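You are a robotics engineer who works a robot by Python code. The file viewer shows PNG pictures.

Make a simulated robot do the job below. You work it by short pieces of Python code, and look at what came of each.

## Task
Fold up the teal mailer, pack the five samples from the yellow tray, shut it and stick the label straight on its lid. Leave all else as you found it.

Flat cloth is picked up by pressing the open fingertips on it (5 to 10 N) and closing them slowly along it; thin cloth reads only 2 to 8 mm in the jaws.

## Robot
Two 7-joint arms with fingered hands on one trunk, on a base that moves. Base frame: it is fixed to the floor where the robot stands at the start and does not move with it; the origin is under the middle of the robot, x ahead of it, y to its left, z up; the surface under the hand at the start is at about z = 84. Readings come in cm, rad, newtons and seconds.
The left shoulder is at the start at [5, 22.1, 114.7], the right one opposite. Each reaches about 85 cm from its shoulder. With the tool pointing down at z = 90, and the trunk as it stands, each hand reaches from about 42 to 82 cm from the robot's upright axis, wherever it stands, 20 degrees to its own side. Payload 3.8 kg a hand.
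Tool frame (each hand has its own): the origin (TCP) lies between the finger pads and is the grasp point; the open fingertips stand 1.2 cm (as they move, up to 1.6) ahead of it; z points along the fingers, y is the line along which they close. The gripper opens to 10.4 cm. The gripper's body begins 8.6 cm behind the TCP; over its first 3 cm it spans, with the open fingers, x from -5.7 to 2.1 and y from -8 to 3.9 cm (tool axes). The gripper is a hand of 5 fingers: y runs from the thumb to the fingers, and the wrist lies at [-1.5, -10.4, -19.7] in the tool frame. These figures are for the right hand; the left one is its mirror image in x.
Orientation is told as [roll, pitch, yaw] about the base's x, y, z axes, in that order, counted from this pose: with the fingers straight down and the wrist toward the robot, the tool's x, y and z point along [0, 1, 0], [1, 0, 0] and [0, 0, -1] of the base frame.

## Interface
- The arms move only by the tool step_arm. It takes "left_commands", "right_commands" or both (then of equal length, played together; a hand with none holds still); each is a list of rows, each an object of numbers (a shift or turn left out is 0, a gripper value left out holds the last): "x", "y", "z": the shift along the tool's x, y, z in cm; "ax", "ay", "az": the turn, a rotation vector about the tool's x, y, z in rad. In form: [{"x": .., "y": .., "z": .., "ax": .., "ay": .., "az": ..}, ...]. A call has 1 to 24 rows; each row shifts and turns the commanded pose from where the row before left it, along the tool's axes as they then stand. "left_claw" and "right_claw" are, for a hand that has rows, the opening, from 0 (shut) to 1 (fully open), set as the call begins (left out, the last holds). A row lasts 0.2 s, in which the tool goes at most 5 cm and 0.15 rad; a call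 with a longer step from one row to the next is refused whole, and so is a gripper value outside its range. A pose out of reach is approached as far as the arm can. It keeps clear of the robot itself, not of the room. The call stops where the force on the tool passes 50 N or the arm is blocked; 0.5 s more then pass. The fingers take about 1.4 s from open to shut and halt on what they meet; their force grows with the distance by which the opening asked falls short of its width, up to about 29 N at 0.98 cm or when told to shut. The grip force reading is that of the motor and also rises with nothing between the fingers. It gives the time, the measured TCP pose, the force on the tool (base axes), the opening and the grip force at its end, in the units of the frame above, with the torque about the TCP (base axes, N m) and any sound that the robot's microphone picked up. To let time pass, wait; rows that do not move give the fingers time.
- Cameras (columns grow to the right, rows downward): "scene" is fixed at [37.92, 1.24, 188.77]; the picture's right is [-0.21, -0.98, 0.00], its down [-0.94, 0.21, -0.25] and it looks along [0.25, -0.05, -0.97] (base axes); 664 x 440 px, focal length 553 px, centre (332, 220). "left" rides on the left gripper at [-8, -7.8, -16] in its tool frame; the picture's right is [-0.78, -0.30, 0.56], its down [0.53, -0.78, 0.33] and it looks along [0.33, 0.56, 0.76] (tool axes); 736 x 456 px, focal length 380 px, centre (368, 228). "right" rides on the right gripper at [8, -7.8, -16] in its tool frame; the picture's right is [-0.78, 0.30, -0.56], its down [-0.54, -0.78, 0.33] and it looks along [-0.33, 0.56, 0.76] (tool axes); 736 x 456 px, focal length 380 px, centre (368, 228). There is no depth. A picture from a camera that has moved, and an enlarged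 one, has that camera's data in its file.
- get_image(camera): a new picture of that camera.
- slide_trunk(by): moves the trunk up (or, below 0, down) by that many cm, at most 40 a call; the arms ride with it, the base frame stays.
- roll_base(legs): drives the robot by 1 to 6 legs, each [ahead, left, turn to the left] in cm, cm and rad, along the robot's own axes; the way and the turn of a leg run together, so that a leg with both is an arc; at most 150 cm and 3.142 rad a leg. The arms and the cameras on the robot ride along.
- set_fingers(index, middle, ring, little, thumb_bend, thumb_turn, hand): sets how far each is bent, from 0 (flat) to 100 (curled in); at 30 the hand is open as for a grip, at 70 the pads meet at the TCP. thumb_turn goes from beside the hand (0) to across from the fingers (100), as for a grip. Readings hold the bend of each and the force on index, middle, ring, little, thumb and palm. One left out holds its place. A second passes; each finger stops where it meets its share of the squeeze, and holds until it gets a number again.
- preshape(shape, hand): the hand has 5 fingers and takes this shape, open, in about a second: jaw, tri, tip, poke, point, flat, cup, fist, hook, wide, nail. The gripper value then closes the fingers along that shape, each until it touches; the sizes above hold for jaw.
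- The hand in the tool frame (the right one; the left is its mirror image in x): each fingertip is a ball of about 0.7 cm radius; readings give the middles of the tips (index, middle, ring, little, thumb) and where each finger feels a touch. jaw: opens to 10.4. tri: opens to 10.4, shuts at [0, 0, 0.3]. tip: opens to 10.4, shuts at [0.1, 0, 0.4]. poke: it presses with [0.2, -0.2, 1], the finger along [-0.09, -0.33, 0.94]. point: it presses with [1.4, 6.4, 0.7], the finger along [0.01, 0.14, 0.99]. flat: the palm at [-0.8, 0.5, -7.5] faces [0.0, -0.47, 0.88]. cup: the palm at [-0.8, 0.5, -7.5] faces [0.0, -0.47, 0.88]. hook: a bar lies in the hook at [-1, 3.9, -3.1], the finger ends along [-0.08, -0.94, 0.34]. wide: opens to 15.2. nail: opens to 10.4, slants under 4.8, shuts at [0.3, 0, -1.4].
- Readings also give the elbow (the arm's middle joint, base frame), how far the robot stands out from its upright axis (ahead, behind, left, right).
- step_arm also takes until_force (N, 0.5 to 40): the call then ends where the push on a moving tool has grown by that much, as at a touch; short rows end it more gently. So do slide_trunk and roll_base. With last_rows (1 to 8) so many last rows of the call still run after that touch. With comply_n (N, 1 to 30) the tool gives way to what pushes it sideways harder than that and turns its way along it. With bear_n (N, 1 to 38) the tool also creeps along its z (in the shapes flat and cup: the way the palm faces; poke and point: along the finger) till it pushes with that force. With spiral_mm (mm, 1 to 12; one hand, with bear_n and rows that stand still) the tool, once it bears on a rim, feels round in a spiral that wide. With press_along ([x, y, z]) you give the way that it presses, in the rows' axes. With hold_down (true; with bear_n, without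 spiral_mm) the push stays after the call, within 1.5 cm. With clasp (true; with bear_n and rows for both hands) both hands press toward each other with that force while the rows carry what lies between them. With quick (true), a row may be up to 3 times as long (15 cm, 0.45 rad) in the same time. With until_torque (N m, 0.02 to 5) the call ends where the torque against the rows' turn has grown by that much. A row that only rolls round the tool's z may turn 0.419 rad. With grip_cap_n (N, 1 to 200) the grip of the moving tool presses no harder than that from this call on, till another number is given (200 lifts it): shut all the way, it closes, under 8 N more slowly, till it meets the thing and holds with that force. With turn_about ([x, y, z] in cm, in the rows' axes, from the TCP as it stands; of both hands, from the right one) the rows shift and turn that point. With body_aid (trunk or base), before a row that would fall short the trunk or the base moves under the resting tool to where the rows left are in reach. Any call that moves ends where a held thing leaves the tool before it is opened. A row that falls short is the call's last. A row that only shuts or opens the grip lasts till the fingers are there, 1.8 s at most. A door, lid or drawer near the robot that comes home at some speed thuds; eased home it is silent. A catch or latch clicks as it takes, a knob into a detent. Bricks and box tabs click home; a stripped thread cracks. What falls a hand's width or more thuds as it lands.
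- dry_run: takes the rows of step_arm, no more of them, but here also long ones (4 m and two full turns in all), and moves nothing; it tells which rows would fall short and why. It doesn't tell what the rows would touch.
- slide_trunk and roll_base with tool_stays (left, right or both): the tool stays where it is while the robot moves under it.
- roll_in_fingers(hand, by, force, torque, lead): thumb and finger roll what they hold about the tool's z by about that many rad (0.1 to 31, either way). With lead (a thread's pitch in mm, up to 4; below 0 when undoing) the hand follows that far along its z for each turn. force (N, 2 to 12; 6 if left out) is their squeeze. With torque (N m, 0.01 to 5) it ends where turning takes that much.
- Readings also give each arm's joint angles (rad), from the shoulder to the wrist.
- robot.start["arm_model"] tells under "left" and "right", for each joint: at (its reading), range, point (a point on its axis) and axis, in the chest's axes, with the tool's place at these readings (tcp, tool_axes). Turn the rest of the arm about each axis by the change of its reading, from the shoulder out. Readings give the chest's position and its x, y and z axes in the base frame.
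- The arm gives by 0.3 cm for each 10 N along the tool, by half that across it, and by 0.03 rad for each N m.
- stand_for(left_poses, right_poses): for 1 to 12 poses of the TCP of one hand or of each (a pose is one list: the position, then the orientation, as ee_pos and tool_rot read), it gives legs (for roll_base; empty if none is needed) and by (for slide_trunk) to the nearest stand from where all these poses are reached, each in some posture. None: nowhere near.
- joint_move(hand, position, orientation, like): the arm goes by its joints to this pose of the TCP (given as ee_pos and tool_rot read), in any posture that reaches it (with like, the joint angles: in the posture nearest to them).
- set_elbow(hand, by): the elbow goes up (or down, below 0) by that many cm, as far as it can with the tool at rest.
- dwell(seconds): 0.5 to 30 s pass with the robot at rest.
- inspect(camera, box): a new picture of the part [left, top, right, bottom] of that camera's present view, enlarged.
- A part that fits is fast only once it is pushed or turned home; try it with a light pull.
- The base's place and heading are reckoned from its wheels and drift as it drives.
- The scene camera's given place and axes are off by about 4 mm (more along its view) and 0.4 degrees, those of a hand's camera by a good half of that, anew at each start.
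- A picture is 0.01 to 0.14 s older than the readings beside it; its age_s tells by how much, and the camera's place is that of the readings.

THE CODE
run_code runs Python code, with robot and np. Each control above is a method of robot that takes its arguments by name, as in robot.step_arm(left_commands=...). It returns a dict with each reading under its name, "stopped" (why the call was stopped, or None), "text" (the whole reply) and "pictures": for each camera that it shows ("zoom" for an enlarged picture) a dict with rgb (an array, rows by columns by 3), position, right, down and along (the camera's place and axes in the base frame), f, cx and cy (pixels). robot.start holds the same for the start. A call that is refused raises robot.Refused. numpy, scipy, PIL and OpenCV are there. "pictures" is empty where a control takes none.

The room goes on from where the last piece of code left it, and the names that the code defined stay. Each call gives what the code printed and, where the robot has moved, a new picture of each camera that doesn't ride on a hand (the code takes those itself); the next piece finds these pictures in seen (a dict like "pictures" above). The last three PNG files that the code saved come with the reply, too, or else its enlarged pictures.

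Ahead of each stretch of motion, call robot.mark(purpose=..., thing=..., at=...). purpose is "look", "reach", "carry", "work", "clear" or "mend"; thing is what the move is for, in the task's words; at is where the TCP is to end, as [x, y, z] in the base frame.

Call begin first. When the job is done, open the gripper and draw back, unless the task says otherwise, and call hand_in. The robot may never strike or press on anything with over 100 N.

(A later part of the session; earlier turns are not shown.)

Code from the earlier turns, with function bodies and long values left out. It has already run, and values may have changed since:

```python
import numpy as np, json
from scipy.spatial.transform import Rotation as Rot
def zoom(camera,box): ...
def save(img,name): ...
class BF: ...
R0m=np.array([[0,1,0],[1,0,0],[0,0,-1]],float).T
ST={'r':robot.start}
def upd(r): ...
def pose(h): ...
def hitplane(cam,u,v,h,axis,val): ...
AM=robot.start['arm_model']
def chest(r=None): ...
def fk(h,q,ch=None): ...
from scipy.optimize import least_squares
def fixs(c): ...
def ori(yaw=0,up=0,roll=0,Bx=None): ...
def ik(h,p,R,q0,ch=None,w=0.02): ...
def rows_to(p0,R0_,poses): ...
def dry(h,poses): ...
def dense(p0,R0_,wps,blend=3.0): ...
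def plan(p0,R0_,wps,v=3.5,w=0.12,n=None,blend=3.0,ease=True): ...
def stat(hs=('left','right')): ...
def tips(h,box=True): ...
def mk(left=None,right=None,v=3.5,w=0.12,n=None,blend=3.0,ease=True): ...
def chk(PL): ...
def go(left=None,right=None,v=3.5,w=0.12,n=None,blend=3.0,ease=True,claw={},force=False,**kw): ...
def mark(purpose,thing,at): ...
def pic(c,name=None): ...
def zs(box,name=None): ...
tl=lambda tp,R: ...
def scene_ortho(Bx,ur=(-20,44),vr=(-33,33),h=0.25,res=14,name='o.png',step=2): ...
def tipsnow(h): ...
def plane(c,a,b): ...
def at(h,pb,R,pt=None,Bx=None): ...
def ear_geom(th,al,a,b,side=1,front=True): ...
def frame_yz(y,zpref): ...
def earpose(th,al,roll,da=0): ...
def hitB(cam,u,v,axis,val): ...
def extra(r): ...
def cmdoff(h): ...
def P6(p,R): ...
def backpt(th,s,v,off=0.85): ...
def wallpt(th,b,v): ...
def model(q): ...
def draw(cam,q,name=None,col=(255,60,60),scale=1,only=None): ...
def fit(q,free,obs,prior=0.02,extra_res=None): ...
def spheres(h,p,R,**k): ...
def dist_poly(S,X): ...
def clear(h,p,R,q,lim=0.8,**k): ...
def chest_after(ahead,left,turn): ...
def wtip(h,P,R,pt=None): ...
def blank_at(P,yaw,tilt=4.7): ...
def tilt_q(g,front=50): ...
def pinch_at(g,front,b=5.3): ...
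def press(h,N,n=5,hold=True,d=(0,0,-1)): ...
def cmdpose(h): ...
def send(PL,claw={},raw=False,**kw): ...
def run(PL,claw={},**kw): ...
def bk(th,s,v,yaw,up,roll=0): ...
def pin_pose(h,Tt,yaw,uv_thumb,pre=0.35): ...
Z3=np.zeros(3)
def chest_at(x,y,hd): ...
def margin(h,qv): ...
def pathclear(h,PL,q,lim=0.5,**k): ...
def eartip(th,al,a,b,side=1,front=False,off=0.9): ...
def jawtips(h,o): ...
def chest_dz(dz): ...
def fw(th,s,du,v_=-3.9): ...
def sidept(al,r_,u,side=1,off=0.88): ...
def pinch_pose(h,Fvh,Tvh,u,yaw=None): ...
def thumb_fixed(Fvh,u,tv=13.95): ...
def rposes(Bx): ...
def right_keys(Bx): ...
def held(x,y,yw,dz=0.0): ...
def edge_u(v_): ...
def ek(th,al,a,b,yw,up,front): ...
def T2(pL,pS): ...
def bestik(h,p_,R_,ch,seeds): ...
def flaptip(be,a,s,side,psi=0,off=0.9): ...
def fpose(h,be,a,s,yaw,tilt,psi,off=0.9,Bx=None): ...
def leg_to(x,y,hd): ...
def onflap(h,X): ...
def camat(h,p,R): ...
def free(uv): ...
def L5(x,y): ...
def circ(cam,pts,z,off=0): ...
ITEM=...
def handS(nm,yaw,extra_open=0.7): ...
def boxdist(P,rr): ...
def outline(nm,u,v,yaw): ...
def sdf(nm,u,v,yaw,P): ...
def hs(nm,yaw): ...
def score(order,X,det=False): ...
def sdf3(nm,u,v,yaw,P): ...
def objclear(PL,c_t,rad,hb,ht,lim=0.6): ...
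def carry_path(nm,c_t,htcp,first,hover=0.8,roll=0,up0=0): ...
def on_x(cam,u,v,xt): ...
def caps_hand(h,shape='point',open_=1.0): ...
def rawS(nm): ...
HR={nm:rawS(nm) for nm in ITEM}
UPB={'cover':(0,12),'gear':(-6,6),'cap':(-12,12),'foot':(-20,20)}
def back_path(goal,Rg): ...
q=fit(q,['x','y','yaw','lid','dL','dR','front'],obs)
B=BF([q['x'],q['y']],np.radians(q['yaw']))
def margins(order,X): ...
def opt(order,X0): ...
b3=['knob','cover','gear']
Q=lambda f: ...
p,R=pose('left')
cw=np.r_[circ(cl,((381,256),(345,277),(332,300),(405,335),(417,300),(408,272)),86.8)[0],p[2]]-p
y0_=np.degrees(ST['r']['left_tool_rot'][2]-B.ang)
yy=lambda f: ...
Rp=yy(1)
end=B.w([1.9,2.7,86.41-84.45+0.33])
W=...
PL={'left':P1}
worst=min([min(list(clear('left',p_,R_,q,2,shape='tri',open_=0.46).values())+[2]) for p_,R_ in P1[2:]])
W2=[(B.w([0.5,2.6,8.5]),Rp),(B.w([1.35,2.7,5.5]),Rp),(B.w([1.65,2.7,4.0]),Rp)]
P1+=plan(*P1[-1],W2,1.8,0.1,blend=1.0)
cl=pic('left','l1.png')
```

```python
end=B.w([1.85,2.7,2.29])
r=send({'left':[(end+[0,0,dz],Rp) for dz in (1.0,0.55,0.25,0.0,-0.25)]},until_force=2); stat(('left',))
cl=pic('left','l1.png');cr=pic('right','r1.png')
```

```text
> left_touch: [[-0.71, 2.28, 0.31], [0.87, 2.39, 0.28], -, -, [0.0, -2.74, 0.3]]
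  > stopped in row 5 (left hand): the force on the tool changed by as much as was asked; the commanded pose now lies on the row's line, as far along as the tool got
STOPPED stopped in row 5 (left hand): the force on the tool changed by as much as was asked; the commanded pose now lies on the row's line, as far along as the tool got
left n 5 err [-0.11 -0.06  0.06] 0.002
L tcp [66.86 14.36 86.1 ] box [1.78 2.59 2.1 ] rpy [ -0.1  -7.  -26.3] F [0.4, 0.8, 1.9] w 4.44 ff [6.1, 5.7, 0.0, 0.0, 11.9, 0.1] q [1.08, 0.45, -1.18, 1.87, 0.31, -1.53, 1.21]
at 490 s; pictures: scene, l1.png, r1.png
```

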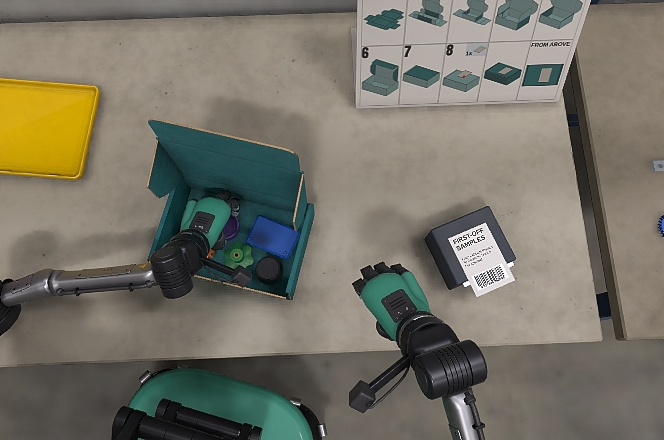

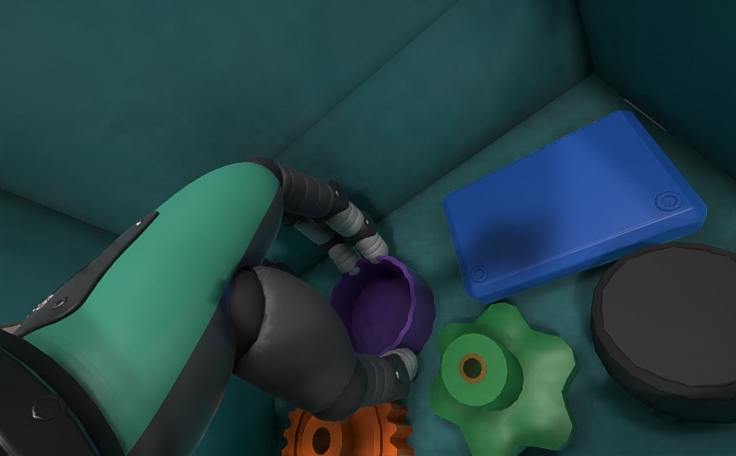

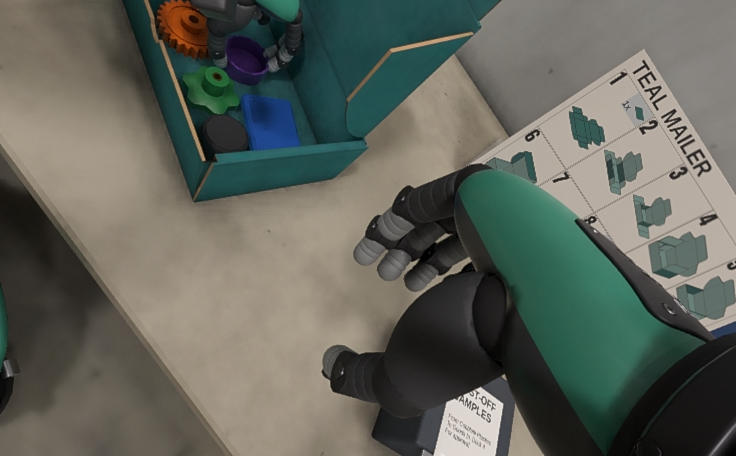

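```python
k=zs([100,100,380,400],'s0.png')
HG=np.array([8.4,8.4])
def lidpt(eps,L,off=0):   # point on the lid's outer side, (u,h); eps = lid angle above shut
    e=np.radians(eps); return HG+L*np.array([-np.cos(e),np.sin(e)])+off*np.array([np.sin(e),np.cos(e)])
def tuckpt(eps,gam,b,off=0):
    e=np.radians(eps-gam); return lidpt(eps,16.5)+b*np.array([-np.cos(e),np.sin(e)])+off*np.array([np.sin(e),np.cos(e)])
def qlid(eps,gam): qq=dict(q); qq['lid']=90-eps-(q['back']-90); qq['tuck']=gam; return qq
OP=0.75
FT=lambda o:np.array([-0.2,0.72+5.17*o,0.38]); TT=lambda o:np.array([0,-0.8-5.12*o,0.25])
def Rfing(eps,L,up,o=OP,off=0.86,v=0.0):
    a=lidpt(eps,L,off); return at('right',[a[0],v-0.2,a[1]],ori(0,up,0),FT(o))
def Rthumb(eps,gam,b,up,o=OP,off=0.89,v=0.0):
    a=tuckpt(eps,gam,b,off); return at('right',[a[0],v,a[1]],ori(0,up,0),TT(o))
KA=[(93,22.0,-4),(80,21.0,-6),(65,19.8,-10),(48,18.6,-14),(30,17.5,-16),(12,16.8,-16),(5,14.5,-12),(2,12.4,-5)]
qj=ST['r']['right_joint angles']
for e_,L_,up in KA:
    w=Rfing(e_,L_,up); qj,er=ik('right',*w,qj); print((e_,L_,up),B.b(w[0]).round(1),clear('right',*w,qlid(min(e_,91.4),0),1.0,shape='jaw',open_=OP),qj.round(2),round(er,2))
def solve_up(eps,gam,b,gap,o=OP):
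    from scipy.optimize import brentq
    def f(up):
        w=Rthumb(eps,gam,b,up,o); x=B.b(w[0]+w[1]@FT(o))[[0,2]]-HG; e=np.radians(eps); return x@[np.sin(e),np.cos(e)]-0.86-gap
    return brentq(f,-30,70)
KB=[(1,0,5.2,0.0),(1.5,25,5.2,0.2),(3.5,50,5.1,0.4),(8,70,5.0,0.6),(16,87,4.8,0.8),(24,98,4.6,0.6),(29,104,4.5,0.3),(21,103,4.5,0.0),(14,98,3.0,0.0)]
for e_,g_,b_,gap in KB:
    up=solve_up(e_,g_,b_,gap); w=Rthumb(e_,g_,b_,up); qj,er=ik('right',*w,qj)
    print((e_,g_,b_),round(up,1),B.b(w[0]).round(1),clear('right',*w,qlid(e_,g_),1.0,shape='jaw',open_=OP),qj.round(2),round(er,2))
qj=ST['r']['left_joint angles']
for ro in (0,8,15):
    w=at('left',[9.3,-3.3,7.0],ori(-86,0,ro),[-0.83,5.85,0.33]); j,er=ik('left',*w,[1.2,0.5,-0.8,1.0,1.4,-1.5,-0.8]); print(ro,B.b(w[0]).round(1),clear('left',*w,qlid(30,100),2.0,shape='tri',open_=1),j.round(2),round(er,2))
```

```text
(93, 22.0, -4) [ 5.9 -0.  31. ] {'finger-tuck': 0.8} [-0.99  2.54  1.57  1.67  1.44 -1.31  1.08] 5.11
(80, 21.0, -6) [ 1.1  0.  30.1] {'finger-tuck': 0.1} [-0.95  2.54  1.57  1.75  1.5  -1.4   1.15] 3.64
(65, 19.8, -10) [-3.7 -0.  27.9] {'finger-tuck': 0.1} [-0.95  2.54  1.57  1.84  1.57 -1.47  1.22] 2.47
(48, 18.6, -14) [-7.8  0.  24.3] {'finger-tuck': 0.1} [-0.99  2.54  1.57  1.94  1.6  -1.51  1.31] 1.48
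(30, 17.5, -16) [-10.6  -0.   19.5] {'finger-lid': 0.4, 'finger-tuck': 0.1} [-1.09  2.54  1.57  2.04  1.54 -1.53  1.41] 0.76
(12, 16.8, -16) [-12.2   0.   14.4] {'finger-lid': 0.0, 'finger-tuck': 0.0} [-1.12  2.54  1.47  2.12  1.45 -1.45  1.5 ] 0.47
(5, 14.5, -12) [-10.4   0.   11.8] {'finger-lid': 0.0} [-1.12  2.54  1.38  2.14  1.33 -1.37  1.54] 0.67
(2, 12.4, -5) [-8.5  0.  10.5] {'finger-lid': -0.0, 'thumb-tuck': 0.6} [-1.12  2.54  1.31  2.17  1.16 -1.32  1.61] 0.83
(1, 0, 5.2) -0.4 [-8.6 -0.   9.9] {'finger-lid': -0.0, 'thumb-tuck': 0.1} [-1.12  2.54  1.28  2.22  1.04 -1.33  1.69] 0.84
(1.5, 25, 5.2) 14.7 [-8.8  0.   9. ] {'finger-lid': 0.2, 'thumb-tuck': -0.0} [-1.12  2.54  1.16  2.37  0.67 -1.39  1.91] 1.47
(3.5, 50, 5.1) 27.1 [-8.2  0.   8.7] {'finger-lid': 0.4, 'thumb-tuck': -0.1} [-1.12  2.54  1.03  2.44  0.37 -1.45  2.04] 2.56
(8, 70, 5.0) 32.1 [-7.3 -0.   9.4] {'finger-lid': 0.6, 'thumb-tuck': -0.1} [-1.12  2.54  1.    2.44  0.27 -1.47  2.06] 2.82
(16, 87, 4.8) 28.7 [-5.9  0.  11.1] {'thumb-front': -0.2, 'finger-lid': 0.8, 'thumb-tuck': -0.1} [-1.12  2.54  1.1   2.39  0.39 -1.46  1.98] 1.95
(24, 98, 4.6) 18.5 [-4.5 -0.  12.6] {'finger-lid': 0.6, 'thumb-tuck': -0.1} [-1.12  2.54  1.23  2.28  0.68 -1.39  1.81] 1.0
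(29, 104, 4.5) 10.2 [-3.5 -0.  13.4] {'thumb-lid': 0.7, 'finger-lid': 0.4, 'thumb-tuck': -0.1} [-1.12  2.54  1.31  2.17  0.89 -1.34  1.67] 0.83
(21, 103, 4.5) 15.9 [-4.1 -0.  11.5] {'thumb-lid': 0.6, 'finger-lid': 0.0, 'thumb-tuck': -0.1} [-1.12  2.54  1.22  2.25  0.71 -1.34  1.8 ] 1.15
(14, 98, 3.0) 12.2 [-4.3  0.  10.7] {'thumb-front': 0.5, 'thumb-lid': 0.1, 'finger-lid': 0.0, 'thumb-tuck': -0.1} [-1.12  2.54  1.22  2.22  0.78 -1.31  1.77] 1.19
0 [9.7 2.6 7.3] {'thumb-back': 0.2, 'finger-back': -0.0, 'thumb-lid': 0.2, 'finger-lid': -0.0} [ 1.34  0.23 -0.88  0.96  1.43 -1.41 -0.93] 0.0
8 [9.7 2.6 7.4] {'thumb-back': 0.0, 'finger-back': -0.2, 'thumb-lid': 0.0, 'finger-lid': -0.2} [ 1.26  0.29 -0.85  1.17  1.32 -1.34 -0.89] 0.0
15 [9.6 2.6 7.5] {'thumb-back': -0.1, 'finger-back': -0.4, 'thumb-lid': -0.1, 'finger-lid': -0.4} [ 1.22  0.36 -0.88  1.32  1.26 -1.25 -0.86] 0.0
at 490 s; pictures: s0.png
```

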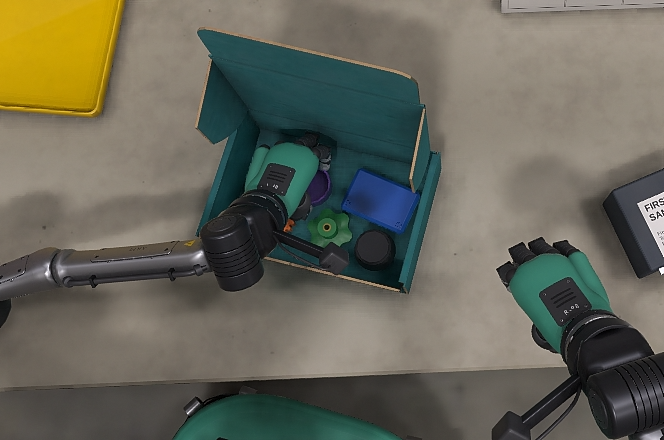

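```python
print(ST['r']['right_elbow'],ST['r']['right_joint angles'])
WA=[Rfing(*ka) for ka in KA]; WB=[Rthumb(e_,g_,b_,solve_up(e_,g_,b_,gap)) for e_,g_,b_,gap in KB]
qj=np.array([1.4,0.5,-1.0,1.5,0.7,-1.8,1.2])
for w in WA+WB:
    qj,er=ik('right',*w,qj); print(B.b(w[0]).round(1),qj.round(2),round(er,2),round(margin('right',qj),2), np.round(fk('right',qj)[2][3],0) if False else '')
WR0=[at('right',[-4,-20,30],ori(25,0,0),Z3),at('right',[1,-8,35.5],ori(6,-2,0),Z3),at('right',[6,0,35],ori(0,-4,0),Z3),WA[0]]
r=robot.dry_run(right_commands=rows_to(*pose('right'),WR0+WA[1:]+WB)); print(r['text'][:900])
```

```text
[2.27, -10.67, 116.62] [-0.14, 1.625, 0.572, 2.066, 1.911, -1.168, -0.243]
[ 5.9 -0.  31. ] [ 1.75  0.21 -0.96  1.35  0.93 -1.84  0.85] 0.0 0.17 
[ 1.1  0.  30.1] [ 1.7   0.27 -0.94  1.55  0.99 -1.95  0.97] 0.0 0.06 
[-3.7 -0.  27.9] [ 1.7   0.34 -1.    1.72  1.14 -1.98  1.12] 0.0 0.03 
[-7.8  0.  24.3] [ 1.65  0.41 -1.04  1.87  1.23 -1.98  1.25] 0.0 0.03 
[-10.6  -0.   19.5] [ 1.55  0.45 -1.08  2.01  1.22 -1.95  1.33] 0.0 0.05 
[-12.2   0.   14.4] [ 1.46  0.5  -1.15  2.11  1.13 -1.89  1.38] 0.0 0.12 
[-10.4   0.   11.8] [ 1.43  0.53 -1.21  2.11  1.01 -1.81  1.37] 0.0 0.19 
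[-8.5  0.  10.5] [ 1.42  0.55 -1.28  2.14  0.86 -1.74  1.38] 0.0 0.26 
[-8.6 -0.   9.9] [ 1.41  0.57 -1.32  2.2   0.76 -1.73  1.42] 0.0 0.28 
[-8.8  0.   9. ] [ 1.38  0.6  -1.47  2.33  0.4  -1.73  1.54] 0.0 0.18 
[-8.2  0.   8.7] [ 1.37  0.6  -1.63  2.37  0.08 -1.74  1.62] 0.0 0.14 
[-7.3 -0.   9.4] [ 1.38  0.6  -1.67  2.36 -0.02 -1.74  1.63] 0.0 0.15 
[-5.9  0.  11.1] [ 1.42  0.6  -1.57  2.34  0.13 -1.7   1.58] 0.0 0.17 
[-4.5 -0.  12.6] [ 1.45  0.59 -1.42  2.25  0.43 -1.67  1.47] 0.0 0.27 
[-3.5 -0.  13.4] [ 1.48  0.57 -1.33  2.14  0.63 -1.66  1.38] 0.0 0.35 
[-4.1 -0.  11.5] [ 1.44  0.59 -1.41  2.21  0.46 -1.65  1.46] 0.0 0.3 
[-4.3  0.  10.7] [ 1.43  0.58 -1.4   2.19  0.52 -1.64  1.44] 0.0 0.33 
right hand would fall short: row 3, 4, 5, 6, 7, 8, 9, 10, 11, 12, 13, 14, 15, 16, 17, 18, 19, 20 (row 3: joint 2 at its end (1 is at the shoulder); short by 7.6 cm and 0.087 rad; the last pose is in reach with the trunk moved by -10.0 cm; with body_aid the robot looks for a place from which the rows are in reach)
right fingertips at the last pose, as now bent (base frame): [[63.2, 14.0, 95.0], [62.4, 12.5, 95.0], [61.7, 11.0, 95.4], [60.9, 9.7, 96.7], [57.7, 16.0, 93.9]]
at 490 s; pictures: scene
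```

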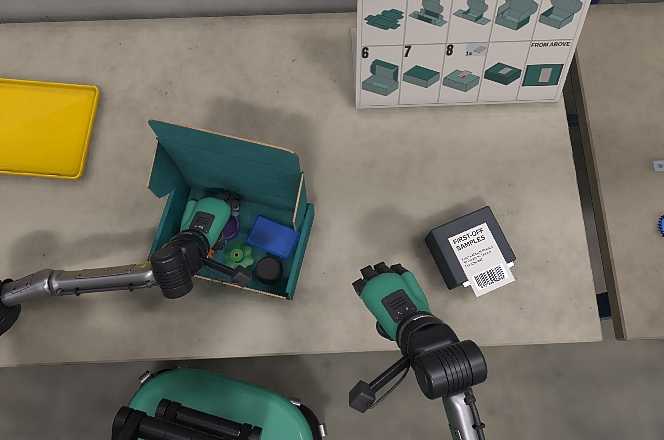

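```python
def ikm(h,p,R,q0):
    rg=np.array(AM[h]['range'])
    def f(x):
        a,T,_,_=fk(h,x); m=np.minimum(x-rg[:,0],rg[:,1]-x); return np.r_[a-p,20*Rot.from_matrix(T@R.T).as_rotvec(),0.5*np.exp(-4*m),0.01*(x-q0)]
    s=least_squares(f,np.clip(q0,rg[:,0]+.04,rg[:,1]-.04),bounds=(rg[:,0]+0.03,rg[:,1]-0.03),max_nfev=80); return s.x,np.linalg.norm(s.fun[:6])
for yw,ro in ((0,0),(15,0),(0,10),(0,-10)):
    qj=np.array([1.7,0.4,-1.0,1.5,0.9,-1.8,0.9]); out=[]
    for (e_,L_,up) in KA[:7]:
        a=lidpt(e_,L_,0.86); w=at('right',[a[0],0,a[1]],ori(yw,up,ro),FT(OP)); qj,er=ikm('right',*w,qj); out.append(round(margin('right',qj),2))
        if e_ in(93,48,12) and (yw,ro)==(0,0): print('   ',qj.round(2))
    print(yw,ro,out)
qc=np.array(ST['r']['right_joint angles'])
wJ=at('right',[-3,-16,37],ori(15,0,0),Z3); qt,er=ikm('right',*wJ,np.array([1.5,0.6,-1.0,1.5,1.2,-1.8,0.5])); print(qt.round(2),er)
for t in np.linspace(0,1,7):
    a,T,_,_=fk('right',qc+(qt-qc)*t); print(round(t,2),B.b(a).round(1),Rot.from_matrix(B.R.T@T@R0m.T).as_euler('xyz',degrees=True).round(0),clear('right',a,T,q,6,shape='jaw',open_=0.75))
```

```text
[ 2.28  0.32 -1.73  1.35  1.6  -1.4   0.99]
    [ 2.33  0.51 -1.76  1.87  1.73 -1.43  1.3 ]
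    [ 2.17  0.55 -1.82  2.1   1.54 -1.35  1.51]
0 0 [0.61, 0.59, 0.57, 0.58, 0.51, 0.41, 0.41]
15 0 [0.67, 0.65, 0.63, 0.63, 0.49, 0.39, 0.38]
0 10 [0.68, 0.66, 0.64, 0.58, 0.44, 0.34, 0.34]
0 -10 [0.54, 0.52, 0.5, 0.51, 0.55, 0.49, 0.48]
[ 2.34  0.95 -1.54  1.79  1.69 -1.47  0.6 ] 0.0007211773014569727
0.0 [ -9.1 -27.5  20.9] [ 0. -0. 42.] {}
0.17 [ -8.4 -28.9  22.2] [ 7. -4. 33.] {}
0.33 [ -7.  -27.3  23.6] [14. -6. 28.] {}
0.5 [ -5.3 -23.6  25.9] [18. -5. 27.] {}
0.67 [ -4.1 -19.3  29. ] [17. -3. 27.] {}
0.83 [ -3.4 -16.3  32.6] [10. -0. 24.] {}
1.0 [ -3. -16.  37.] [ 0. -0. 15.] {}
at 490 s; pictures: none, as the robot has not moved
```

```python
p,R=pose('left'); b=B.b(p)
wLw=at('left',[8.5,25,11.5],ori(-75,0,5),Z3)
Wb=[(p+B.R@[-0.1,0,2.6],R),(B.w([-1.5,2.6,9.5]),R),(B.w([-8.0,5.0,12.6]),ori(-10,5,0)),(B.w([-9.0,18,12.6]),ori(-35,2,0)),(B.w([-1,26,12.0]),ori(-58,0,3)),wLw]
P1=[(p,R),(p+[0,0,0.2],R)]+plan(p+[0,0,0.2],R,Wb,4.3,0.13,blend=2.0)
PL={'left':P1}; print(len(P1)); pathclear('left',PL,q,1.2,shape='tri',open_=0.55)
print(clear('left',*wLw,q,4,shape='tri',open_=1))
if chk(PL):
    mark('clear','purple cap sample',wLw[0])
    r=send(PL,claw={'left':0.55}); stat(('left',))
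    k=zs([100,100,380,400],'s0.png'); z2=zs([150,180,320,310],'z2.png'); cl=pic('left','l1.png'); cr=pic('right')
```

```text
16
0 [1.8 2.6 2.1] {'thumb-base': 0.4, 'finger-base': 1.1, 'finger-back': 0.3, 'thumb-table': 0.7}
1 [1.8 2.6 2.3] {'thumb-base': 0.6, 'finger-back': 0.3, 'finger-lid': 1.2, 'thumb-table': 0.9}
2 [1.6 2.6 4.3] {'finger-back': 0.4, 'finger-lid': 0.4}
{}
left n 16 err [-0.06 -0.25  0.48] 0.005
L tcp [82.75 31.22 95.98] box [ 8.55 24.75 11.98] rpy [   4.8    0.2 -101.5] F [0.7, 0.3, -0.8] w 5.71 ff [0.1, 0.1, 0.0, 0.1, 0.0, 0.0] q [1.22, 0.77, -0.72, 1.32, 1.56, -1.47, -0.93]
at 495 s; pictures: scene, s0.png, z2.png, l1.png
```

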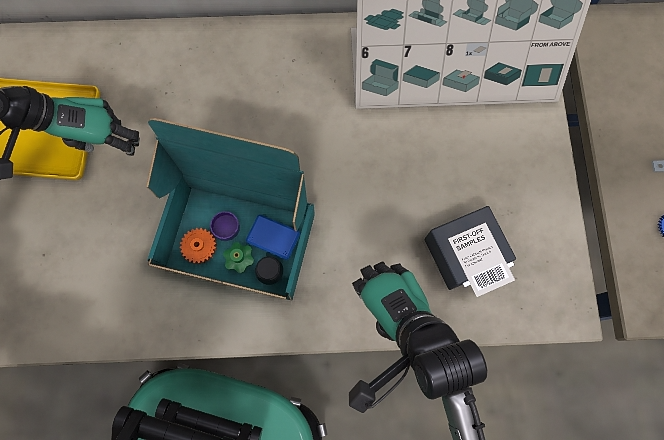

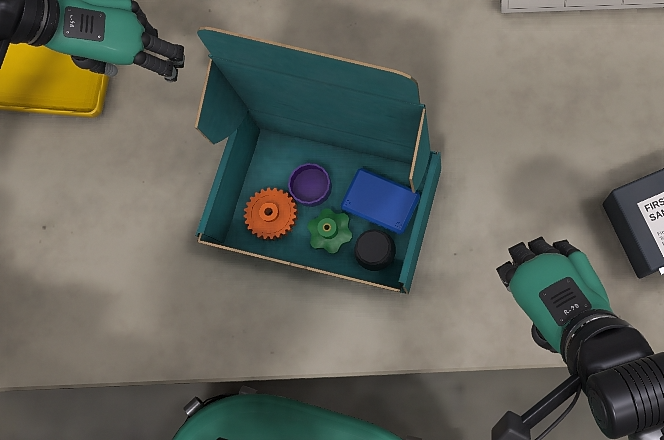

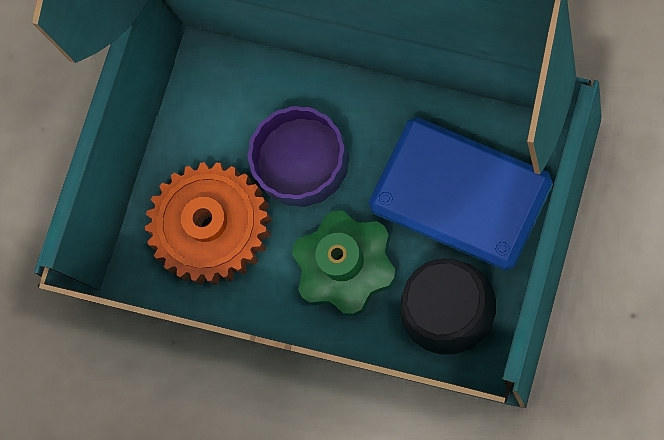

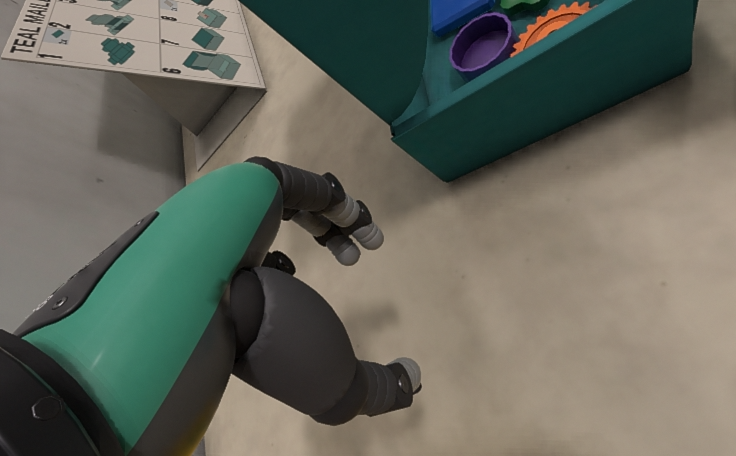

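```python
obs=[(z2,'front',1,41,285),(z2,'front',2,505,402),(z2,'dL',6,35,22),(z2,'dL',5,76,62),(k,'dL',7,211,56),(z2,'dR',6,532,139),(z2,'dR',5,539,173),(k,'dR',7,423,108),(z2,'back',2,597,82),(cl,'base',1,446,182),(cl,'base',0,690,70),(cl,'back',1,391,138)]
q=fit(q,['x','y','yaw','lid','dL','dR','front','back'],obs); B=BF([q['x'],q['y']],np.radians(q['yaw']))
draw(k,q,'s0.png',only=['tuck','lid'])
wJ=at('right',[-2,-13,37],ori(10,0,0),Z3); qt,er=ikm('right',*wJ,qt); print(qt.round(2),er)
qc=np.array(ST['r']['right_joint angles'])
for t in np.linspace(0,1,9):
    a,T,_,_=fk('right',qc+(qt-qc)*t); c_=clear('right',a,T,q,4,shape='jaw',open_=0.75)
    if c_: print(t,c_)
mark('reach','lid of the teal mailer',WA[0][0])
r=upd(robot.joint_move(hand='right',position=[float(x) for x in wJ[0]],orientation=[float(x) for x in Rot.from_matrix(wJ[1]@R0m.T).as_euler('xyz')],like=[float(x) for x in qt])); extra(r); stat(('right',)); print(r['right_elbow'])
cr=pic('right','r1.png')
```

```text
{'x': 63.47, 'y': 13.16, 'yaw': -26.31, 'lid': 2.63, 'dL': 90.38, 'dR': 87.73, 'front': 87.98, 'back': 86.7} res cm [0.1  0.04 0.07 0.06 0.08 0.09 0.01 0.16 0.32 0.24 0.16 0.17]
[ 2.37  0.86 -1.57  1.78  1.66 -1.48  0.76] 0.000796193319791332
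R tcp [ 55.84   2.4  120.95] box [ -2.07 -13.03  36.95] rpy [ -0.2   0.1 -16.1] F [-0.5, 0.6, 0.3] w 4.2 ff [0.0, 0.0, 0.1, 0.0, 0.0, 0.0] q [2.32, 0.86, -1.5, 1.78, 1.63, -1.52, 0.76]
[18.82, -9.73, 126.37]
at 500 s; pictures: scene, s0.png, r1.png
```

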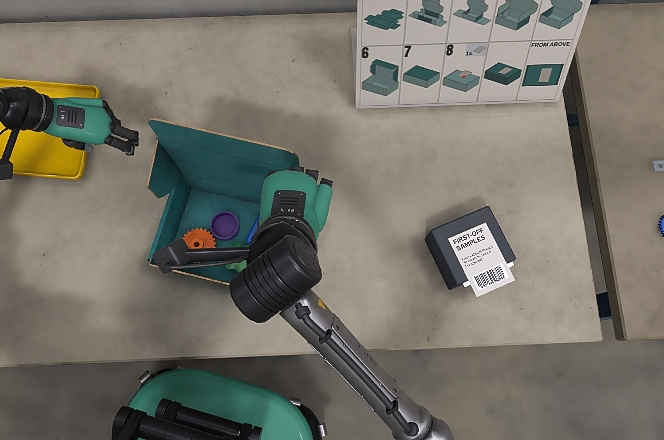

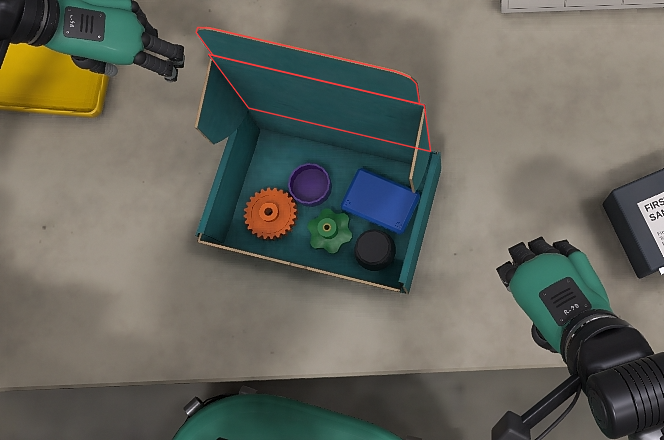

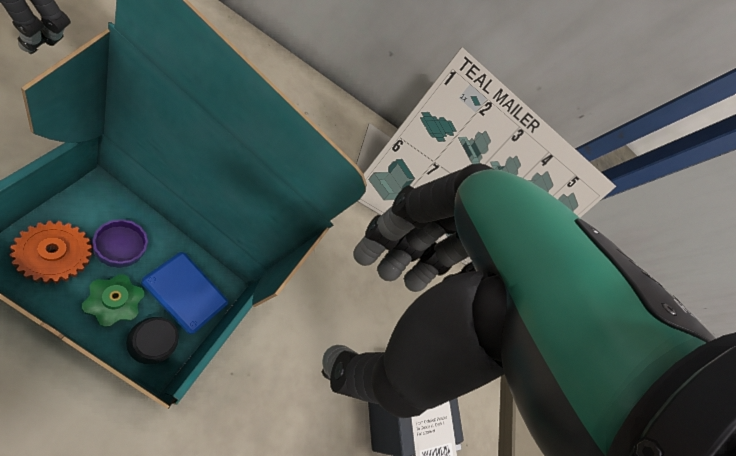

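```python
obs2=obs+[(cr,'front',2,169,407),(cr,'dR',7,331,225),(cr,'dR',6,276,294),(cr,'dL',6,24,89),(cr,'dL',5,32,132),(cr,'dL',7,107,29),(cr,'base',1,99,166)]
obs2=obs2[:-1]
q=fit(q,['x','y','yaw','lid','dL','dR','front','back'],obs2); B=BF([q['x'],q['y']],np.radians(q['yaw']))
draw(cr,q,'r1.png')
M=model(q); HG=B.b(M['lid'][0])[[0,2]]; print('hinge',HG,'front top',B.b(M['front'][1]),'tuck top',B.b(M['tuck'][3]))
KA=[(91,22.0,-4),(80,21.0,-6),(65,19.8,-10),(48,18.6,-14),(30,17.5,-16),(12,16.8,-16),(5,14.5,-12),(2,12.4,-5)]
WA=[Rfing(*ka) for ka in KA]; WB=[Rthumb(e_,g_,b_,solve_up(e_,g_,b_,gap)) for e_,g_,b_,gap in KB]
w0=Rfing(93,22.0,-4); WR0=[(w0[0]+B.R@[0.3,-2,4.6],ori(2,-3,0)),(w0[0]+B.R@[0.2,0,1.5],w0[1]),w0]
PL=mk(right=WR0,v=3,blend=1.5); pathclear('right',PL,q,1.2,shape='jaw',open_=OP)
r=robot.dry_run(right_commands=rows_to(*pose('right'),WR0+WA[1:]+WB)); print(r['text'][:600])
```

```text
{'x': 63.46, 'y': 13.09, 'yaw': -26.14, 'lid': 3.49, 'dL': 90.72, 'dR': 88.33, 'front': 87.59, 'back': 86.72} res cm [0.09 0.13 0.27 0.12 0.33 0.26 0.08 0.15 0.26 0.25 0.2  0.16 0.07 0.05
 0.11 0.26 0.21 0.55]
hinge [8.86861709 8.38659868] front top [-8.74069011 12.6         8.29283203] tuck top [ 8.77680216  9.3        32.48642379]
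every row is in reach
right fingertips at the last pose, as now bent (base frame): [[63.1, 14.1, 95.0], [62.3, 12.6, 95.0], [61.6, 11.1, 95.4], [60.7, 9.8, 96.7], [57.6, 16.1, 93.9]]
at 500 s; pictures: scene, r1.png
```

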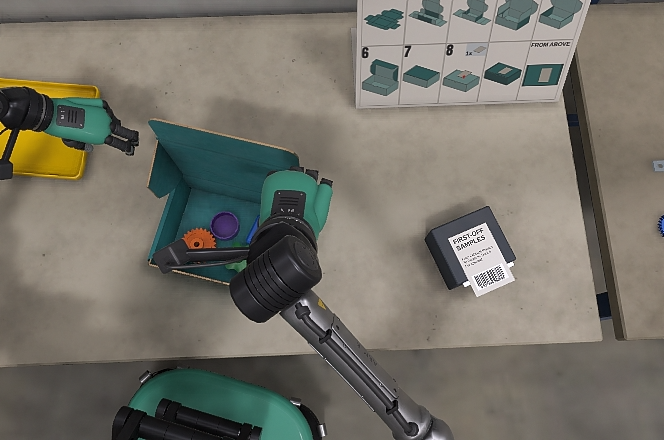

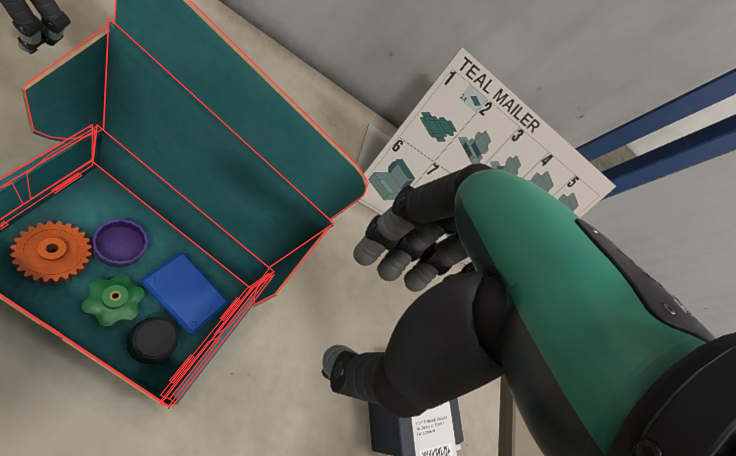

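```python
r=run(PL,claw={'right':OP}); 
mark('work','lid of the teal mailer',WA[-1][0])
r=run(mk(right=WA[1:3],v=2.0,w=0.1,blend=1.5)); stat(('right',)); print(r['right_fingertips'])
cr=pic('right','r1.png');cl=pic('left','l1.png');k=zs([100,100,380,400],'s0.png')
```

```text
right n 8 err [0.13 0.11 0.18] 0.007
  > right_touch: [[0.55, 4.12, 0.7], [-1.15, 4.06, 0.67], -, -, -]
right n 7 err [ 0.06 -0.01  0.19] 0.003
R tcp [ 60.66  14.49 112.06] box [-3.130e+00  2.000e-02  2.806e+01] rpy [ -0.1  10.  -26.3] F [0.4, -0.1, 2.0] w 7.97 ff [0.7, 0.8, 0.0, 0.0, 0.0, 0.0] q [2.21, 0.48, -1.58, 1.73, 1.6, -1.55, 1.22]
[[0.5, 4.59, 0.45], [-1.09, 4.73, 0.4], [-2.79, 4.74, 0.02], [-4.2, 4.67, -1.4], [0.05, -4.78, 0.35]]
at 503 s; pictures: scene, r1.png, l1.png, s0.png
```

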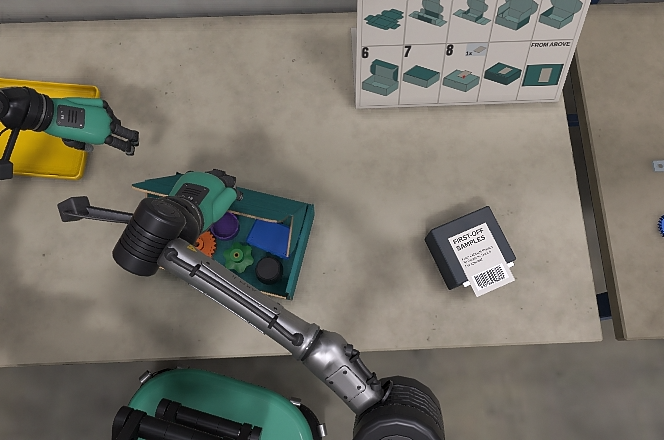

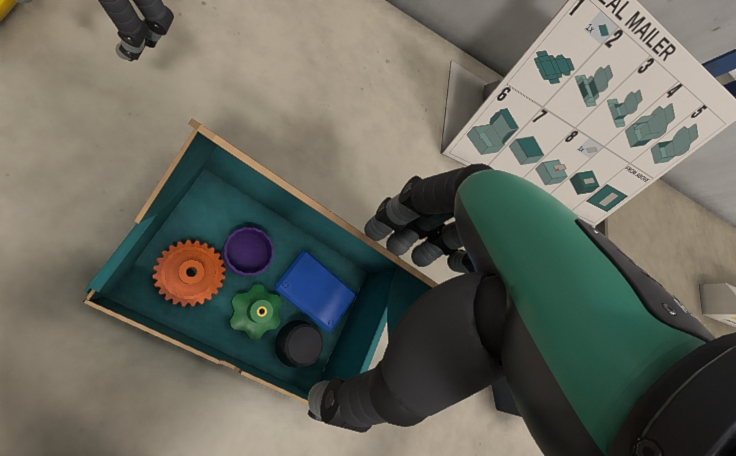

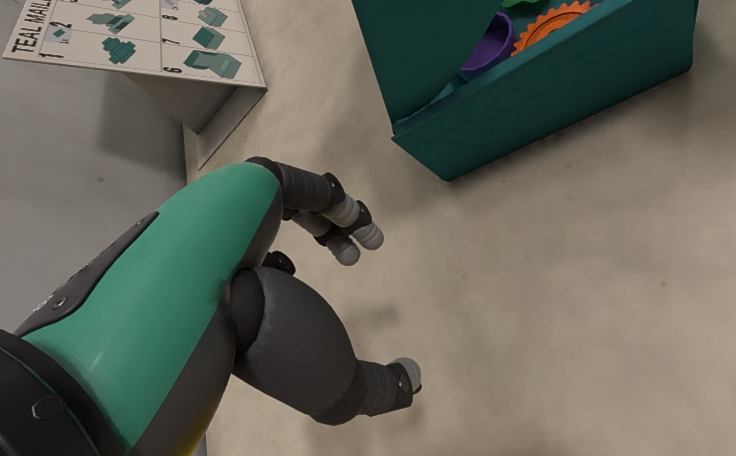

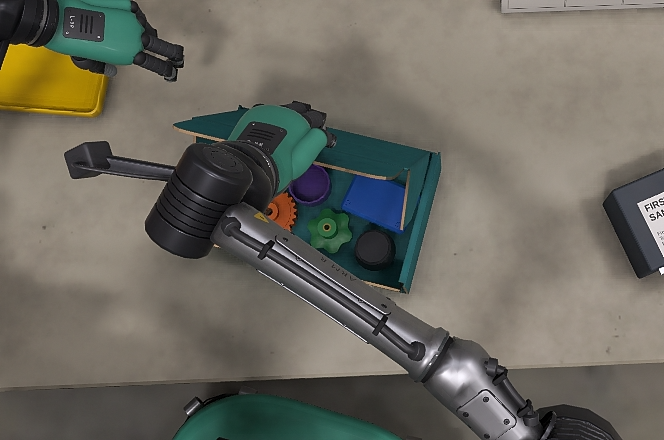

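```python
r=run(mk(right=WA[3:5],v=2.0,w=0.1,blend=1.5)); stat(('right',))
cr=pic('right','r1.png');cl=pic('left','l1.png');k=zs([130,160,340,330],'s0.png')
```

```text
> right_touch: [-, [-1.07, 4.72, 1.22], -, -, -]
right n 7 err [ 0.   -0.03 -0.07] 0.006
R tcp [ 54.33  17.55 103.44] box [-10.16  -0.02  19.44] rpy [  0.1  16.  -26.4] F [-0.4, -0.6, 1.4] w 7.86 ff [0.0, 1.5, 0.0, 0.0, 0.0, 0.0] q [2.12, 0.57, -1.64, 2.02, 1.58, -1.5, 1.42]
at 505 s; pictures: scene, r1.png, l1.png, s0.png
```

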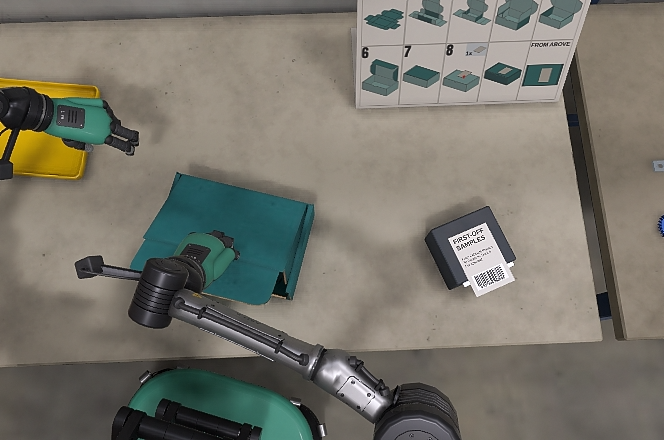

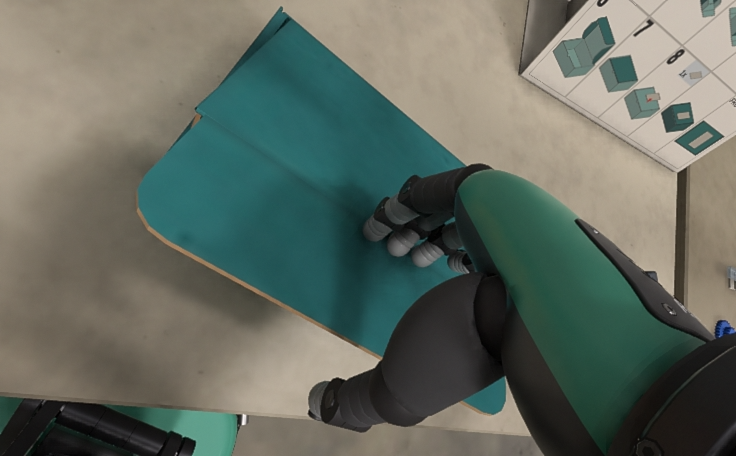

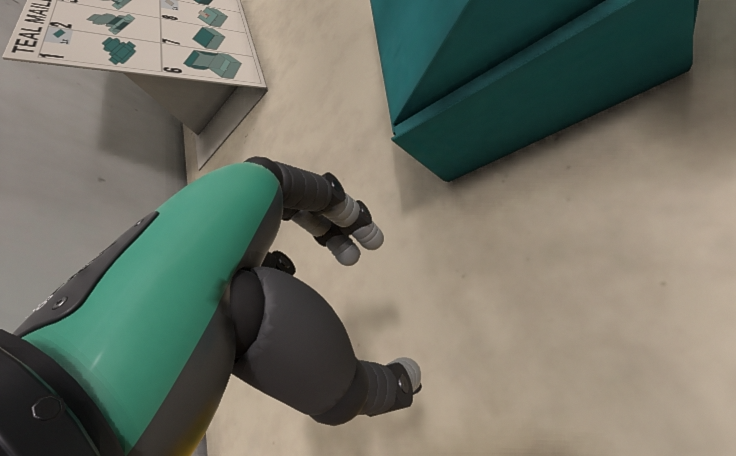

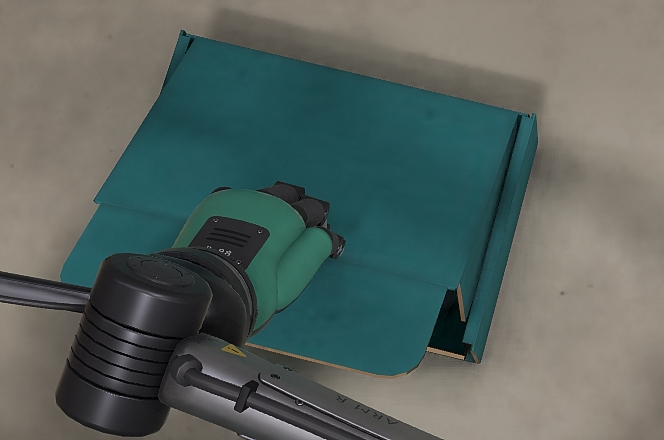

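```python
wLs=at('left',[9.9,-3.3,7.0],ori(-86,0,3),[-0.83,5.85,0.33])
print(B.b(wLs[0]).round(2),clear('left',*wLs,qlid(29,100),1.0,shape='tri',open_=1))
WLs=[at('left',[12.0,16,9.0],ori(-84,0,4),Z3),(wLs[0]+B.R@[1.3,1.5,0.2],wLs[1]),wLs]
PL=mk(left=WLs,right=WA[5:]+[WB[0]],v=2.8,w=0.1,blend=1.5); print(len(PL['left'])); pathclear('left',PL,qlid(30,0),1.0,shape='tri',open_=1)
if chk(PL):
    r=send(PL,claw={'left':1.0}); stat()
cr=pic('right','r1.png');cl=pic('left','l1.png');k=zs([130,160,340,330],'s0.png')
```

```text
[10.3   2.59  7.37] {'thumb-back': 0.1, 'finger-back': -0.1, 'thumb-lid': 0.1, 'finger-lid': -0.1}
10
8 [11.1  3.6  7.5] {'thumb-back': 0.8, 'finger-back': 0.7, 'thumb-lid': 0.8, 'finger-lid': 0.7}
9 [10.3  2.6  7.4] {'thumb-back': 0.1, 'finger-back': -0.1, 'thumb-lid': 0.1, 'finger-lid': -0.1}
  > right_touch: [-, [-0.82, 4.83, 1.17], -, -, -]
left n 10 err [-0.02  0.24  0.06] 0.009
right n 10 err [-0.26 -0.01 -0.02] 0.008
L tcp [73.83 11.12 91.43] box [10.18  2.8   7.43] rpy [   3.3    0.3 -111.9] F [0.2, 0.1, -0.7] w 9.74 ff [0.1, 0.1, 0.0, 0.1, 0.1, 0.1] q [1.31, 0.28, -0.9, 1.09, 1.4, -1.36, -0.88]
R tcp [55.87 16.68 93.85] box [-8.39 -0.13  9.85] rpy [  0.    0.7 -25.8] F [-0.2, 0.0, 1.5] w 7.92 ff [0.1, 1.3, 0.0, 0.1, 0.1, 0.0] q [2.02, 0.57, -1.87, 2.22, 1.05, -1.36, 1.71]
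at 509 s; pictures: scene, r1.png, l1.png, s0.png
```

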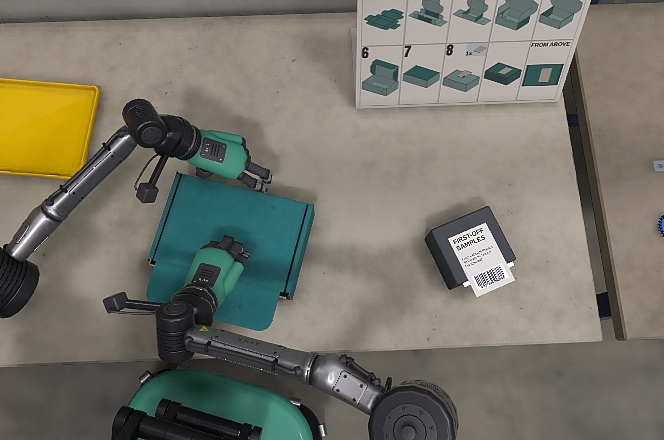

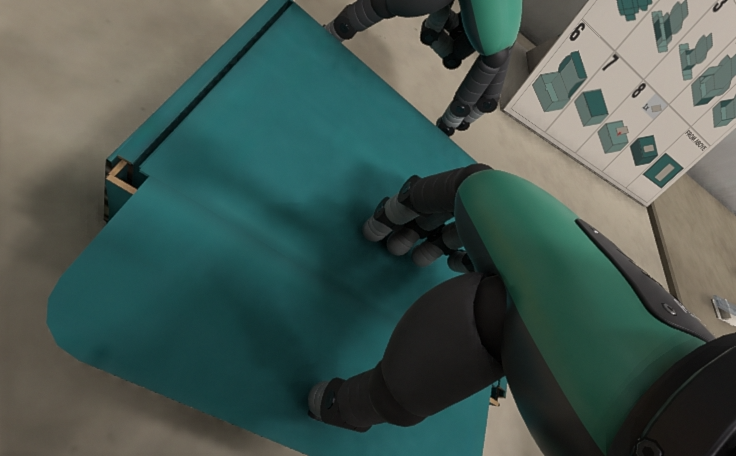

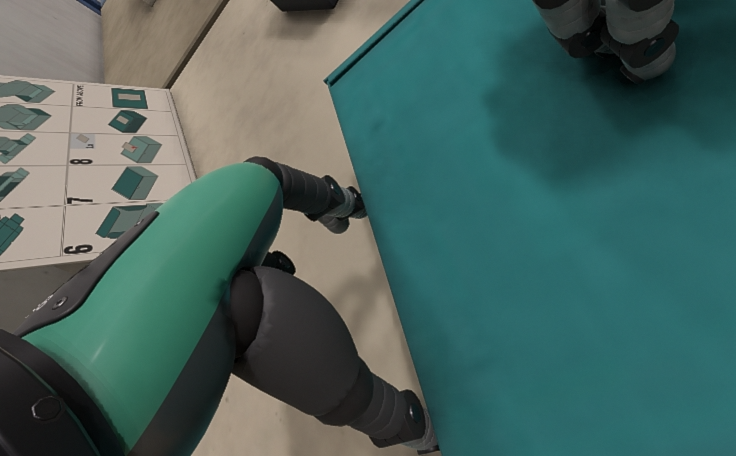

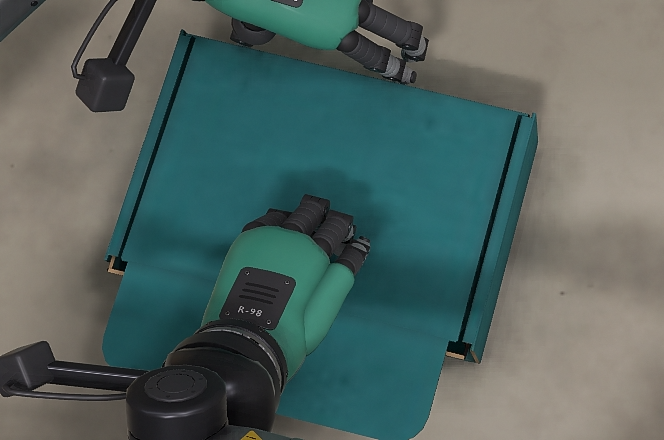

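```python
mark('work','tuck flap of the teal mailer',WB[6][0])
r=run(mk(right=WB[1:4],v=1.2,w=0.08,blend=0.8)); stat()
cr=pic('right','r1.png');cl=pic('left','l1.png');k=zs([130,160,340,330],'s0.png')
```

```text
> left_touch: [[-1.4, 5.37, -0.81], -, -, -, [-0.48, -5.66, -0.77]]
  > right_touch: [-, -, -, -, [0.09, -5.39, 0.95]]
right n 9 err [-0.35  0.26 -0.01] 0.011
L tcp [74.03 11.09 91.46] box [10.37  2.86  7.46] rpy [   3.6    0.3 -111.7] F [5.1, -2.5, -0.3] w 9.86 ff [2.5, 0.0, 0.0, 0.0, 2.7, 0.1] q [1.31, 0.28, -0.9, 1.07, 1.4, -1.36, -0.89]
R tcp [57.   16.35 93.36] box [-7.23  0.08  9.36] rpy [ -0.2 -31.5 -26. ] F [-6.6, 2.5, 3.7] w 7.81 ff [0.1, 0.1, 0.1, 0.0, 7.1, 0.0] q [1.98, 0.42, -2.13, 2.38, 0.33, -1.66, 2.14]
at 511 s; pictures: scene, r1.png, l1.png, s0.png
```

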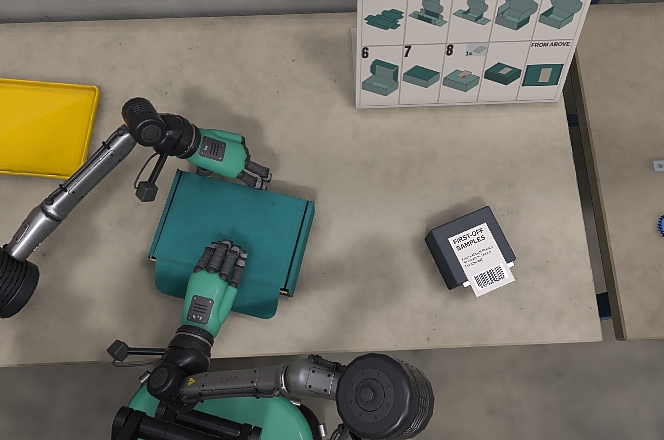

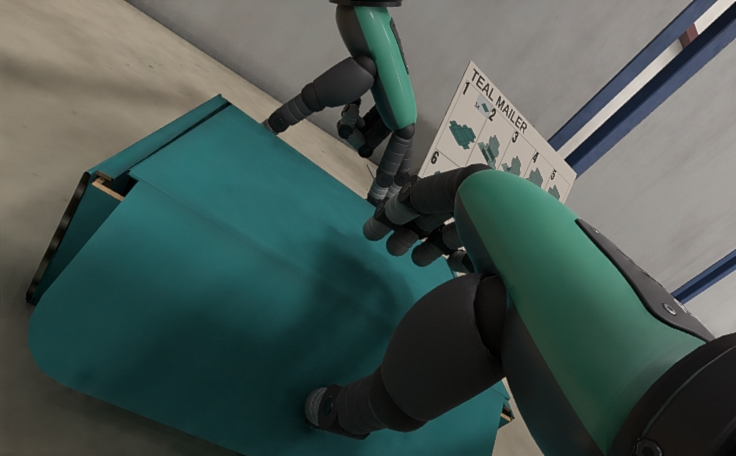

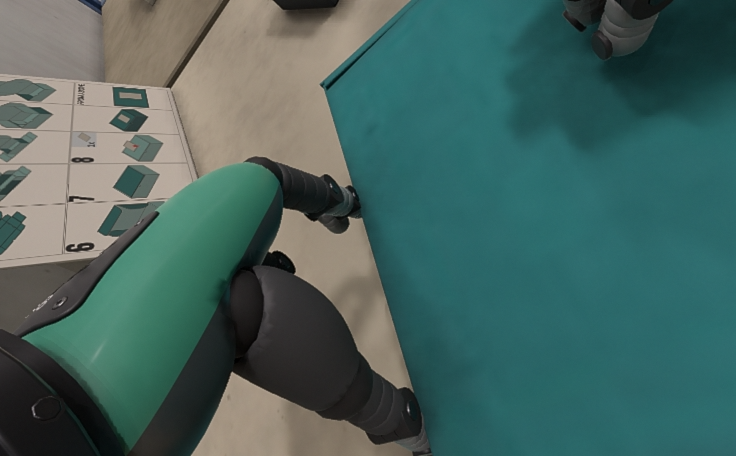

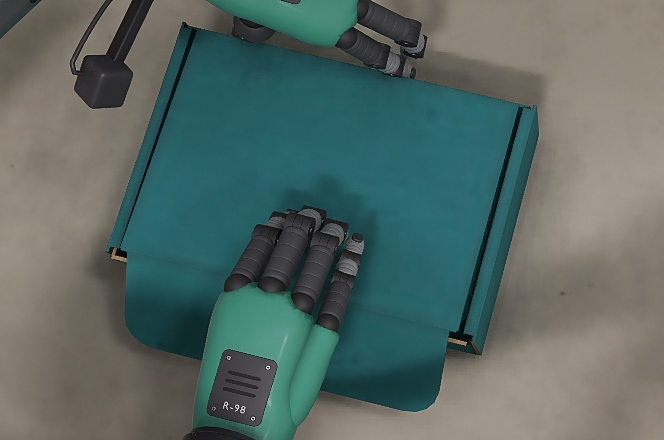

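```python
z2=zs([240,265,310,325],'z2.png'); z3=zoom('right',[0,140,220,400]); save(z3['rgb'],'z3.png')
```

```text
at 511 s; pictures: z2.png, z3.png
```

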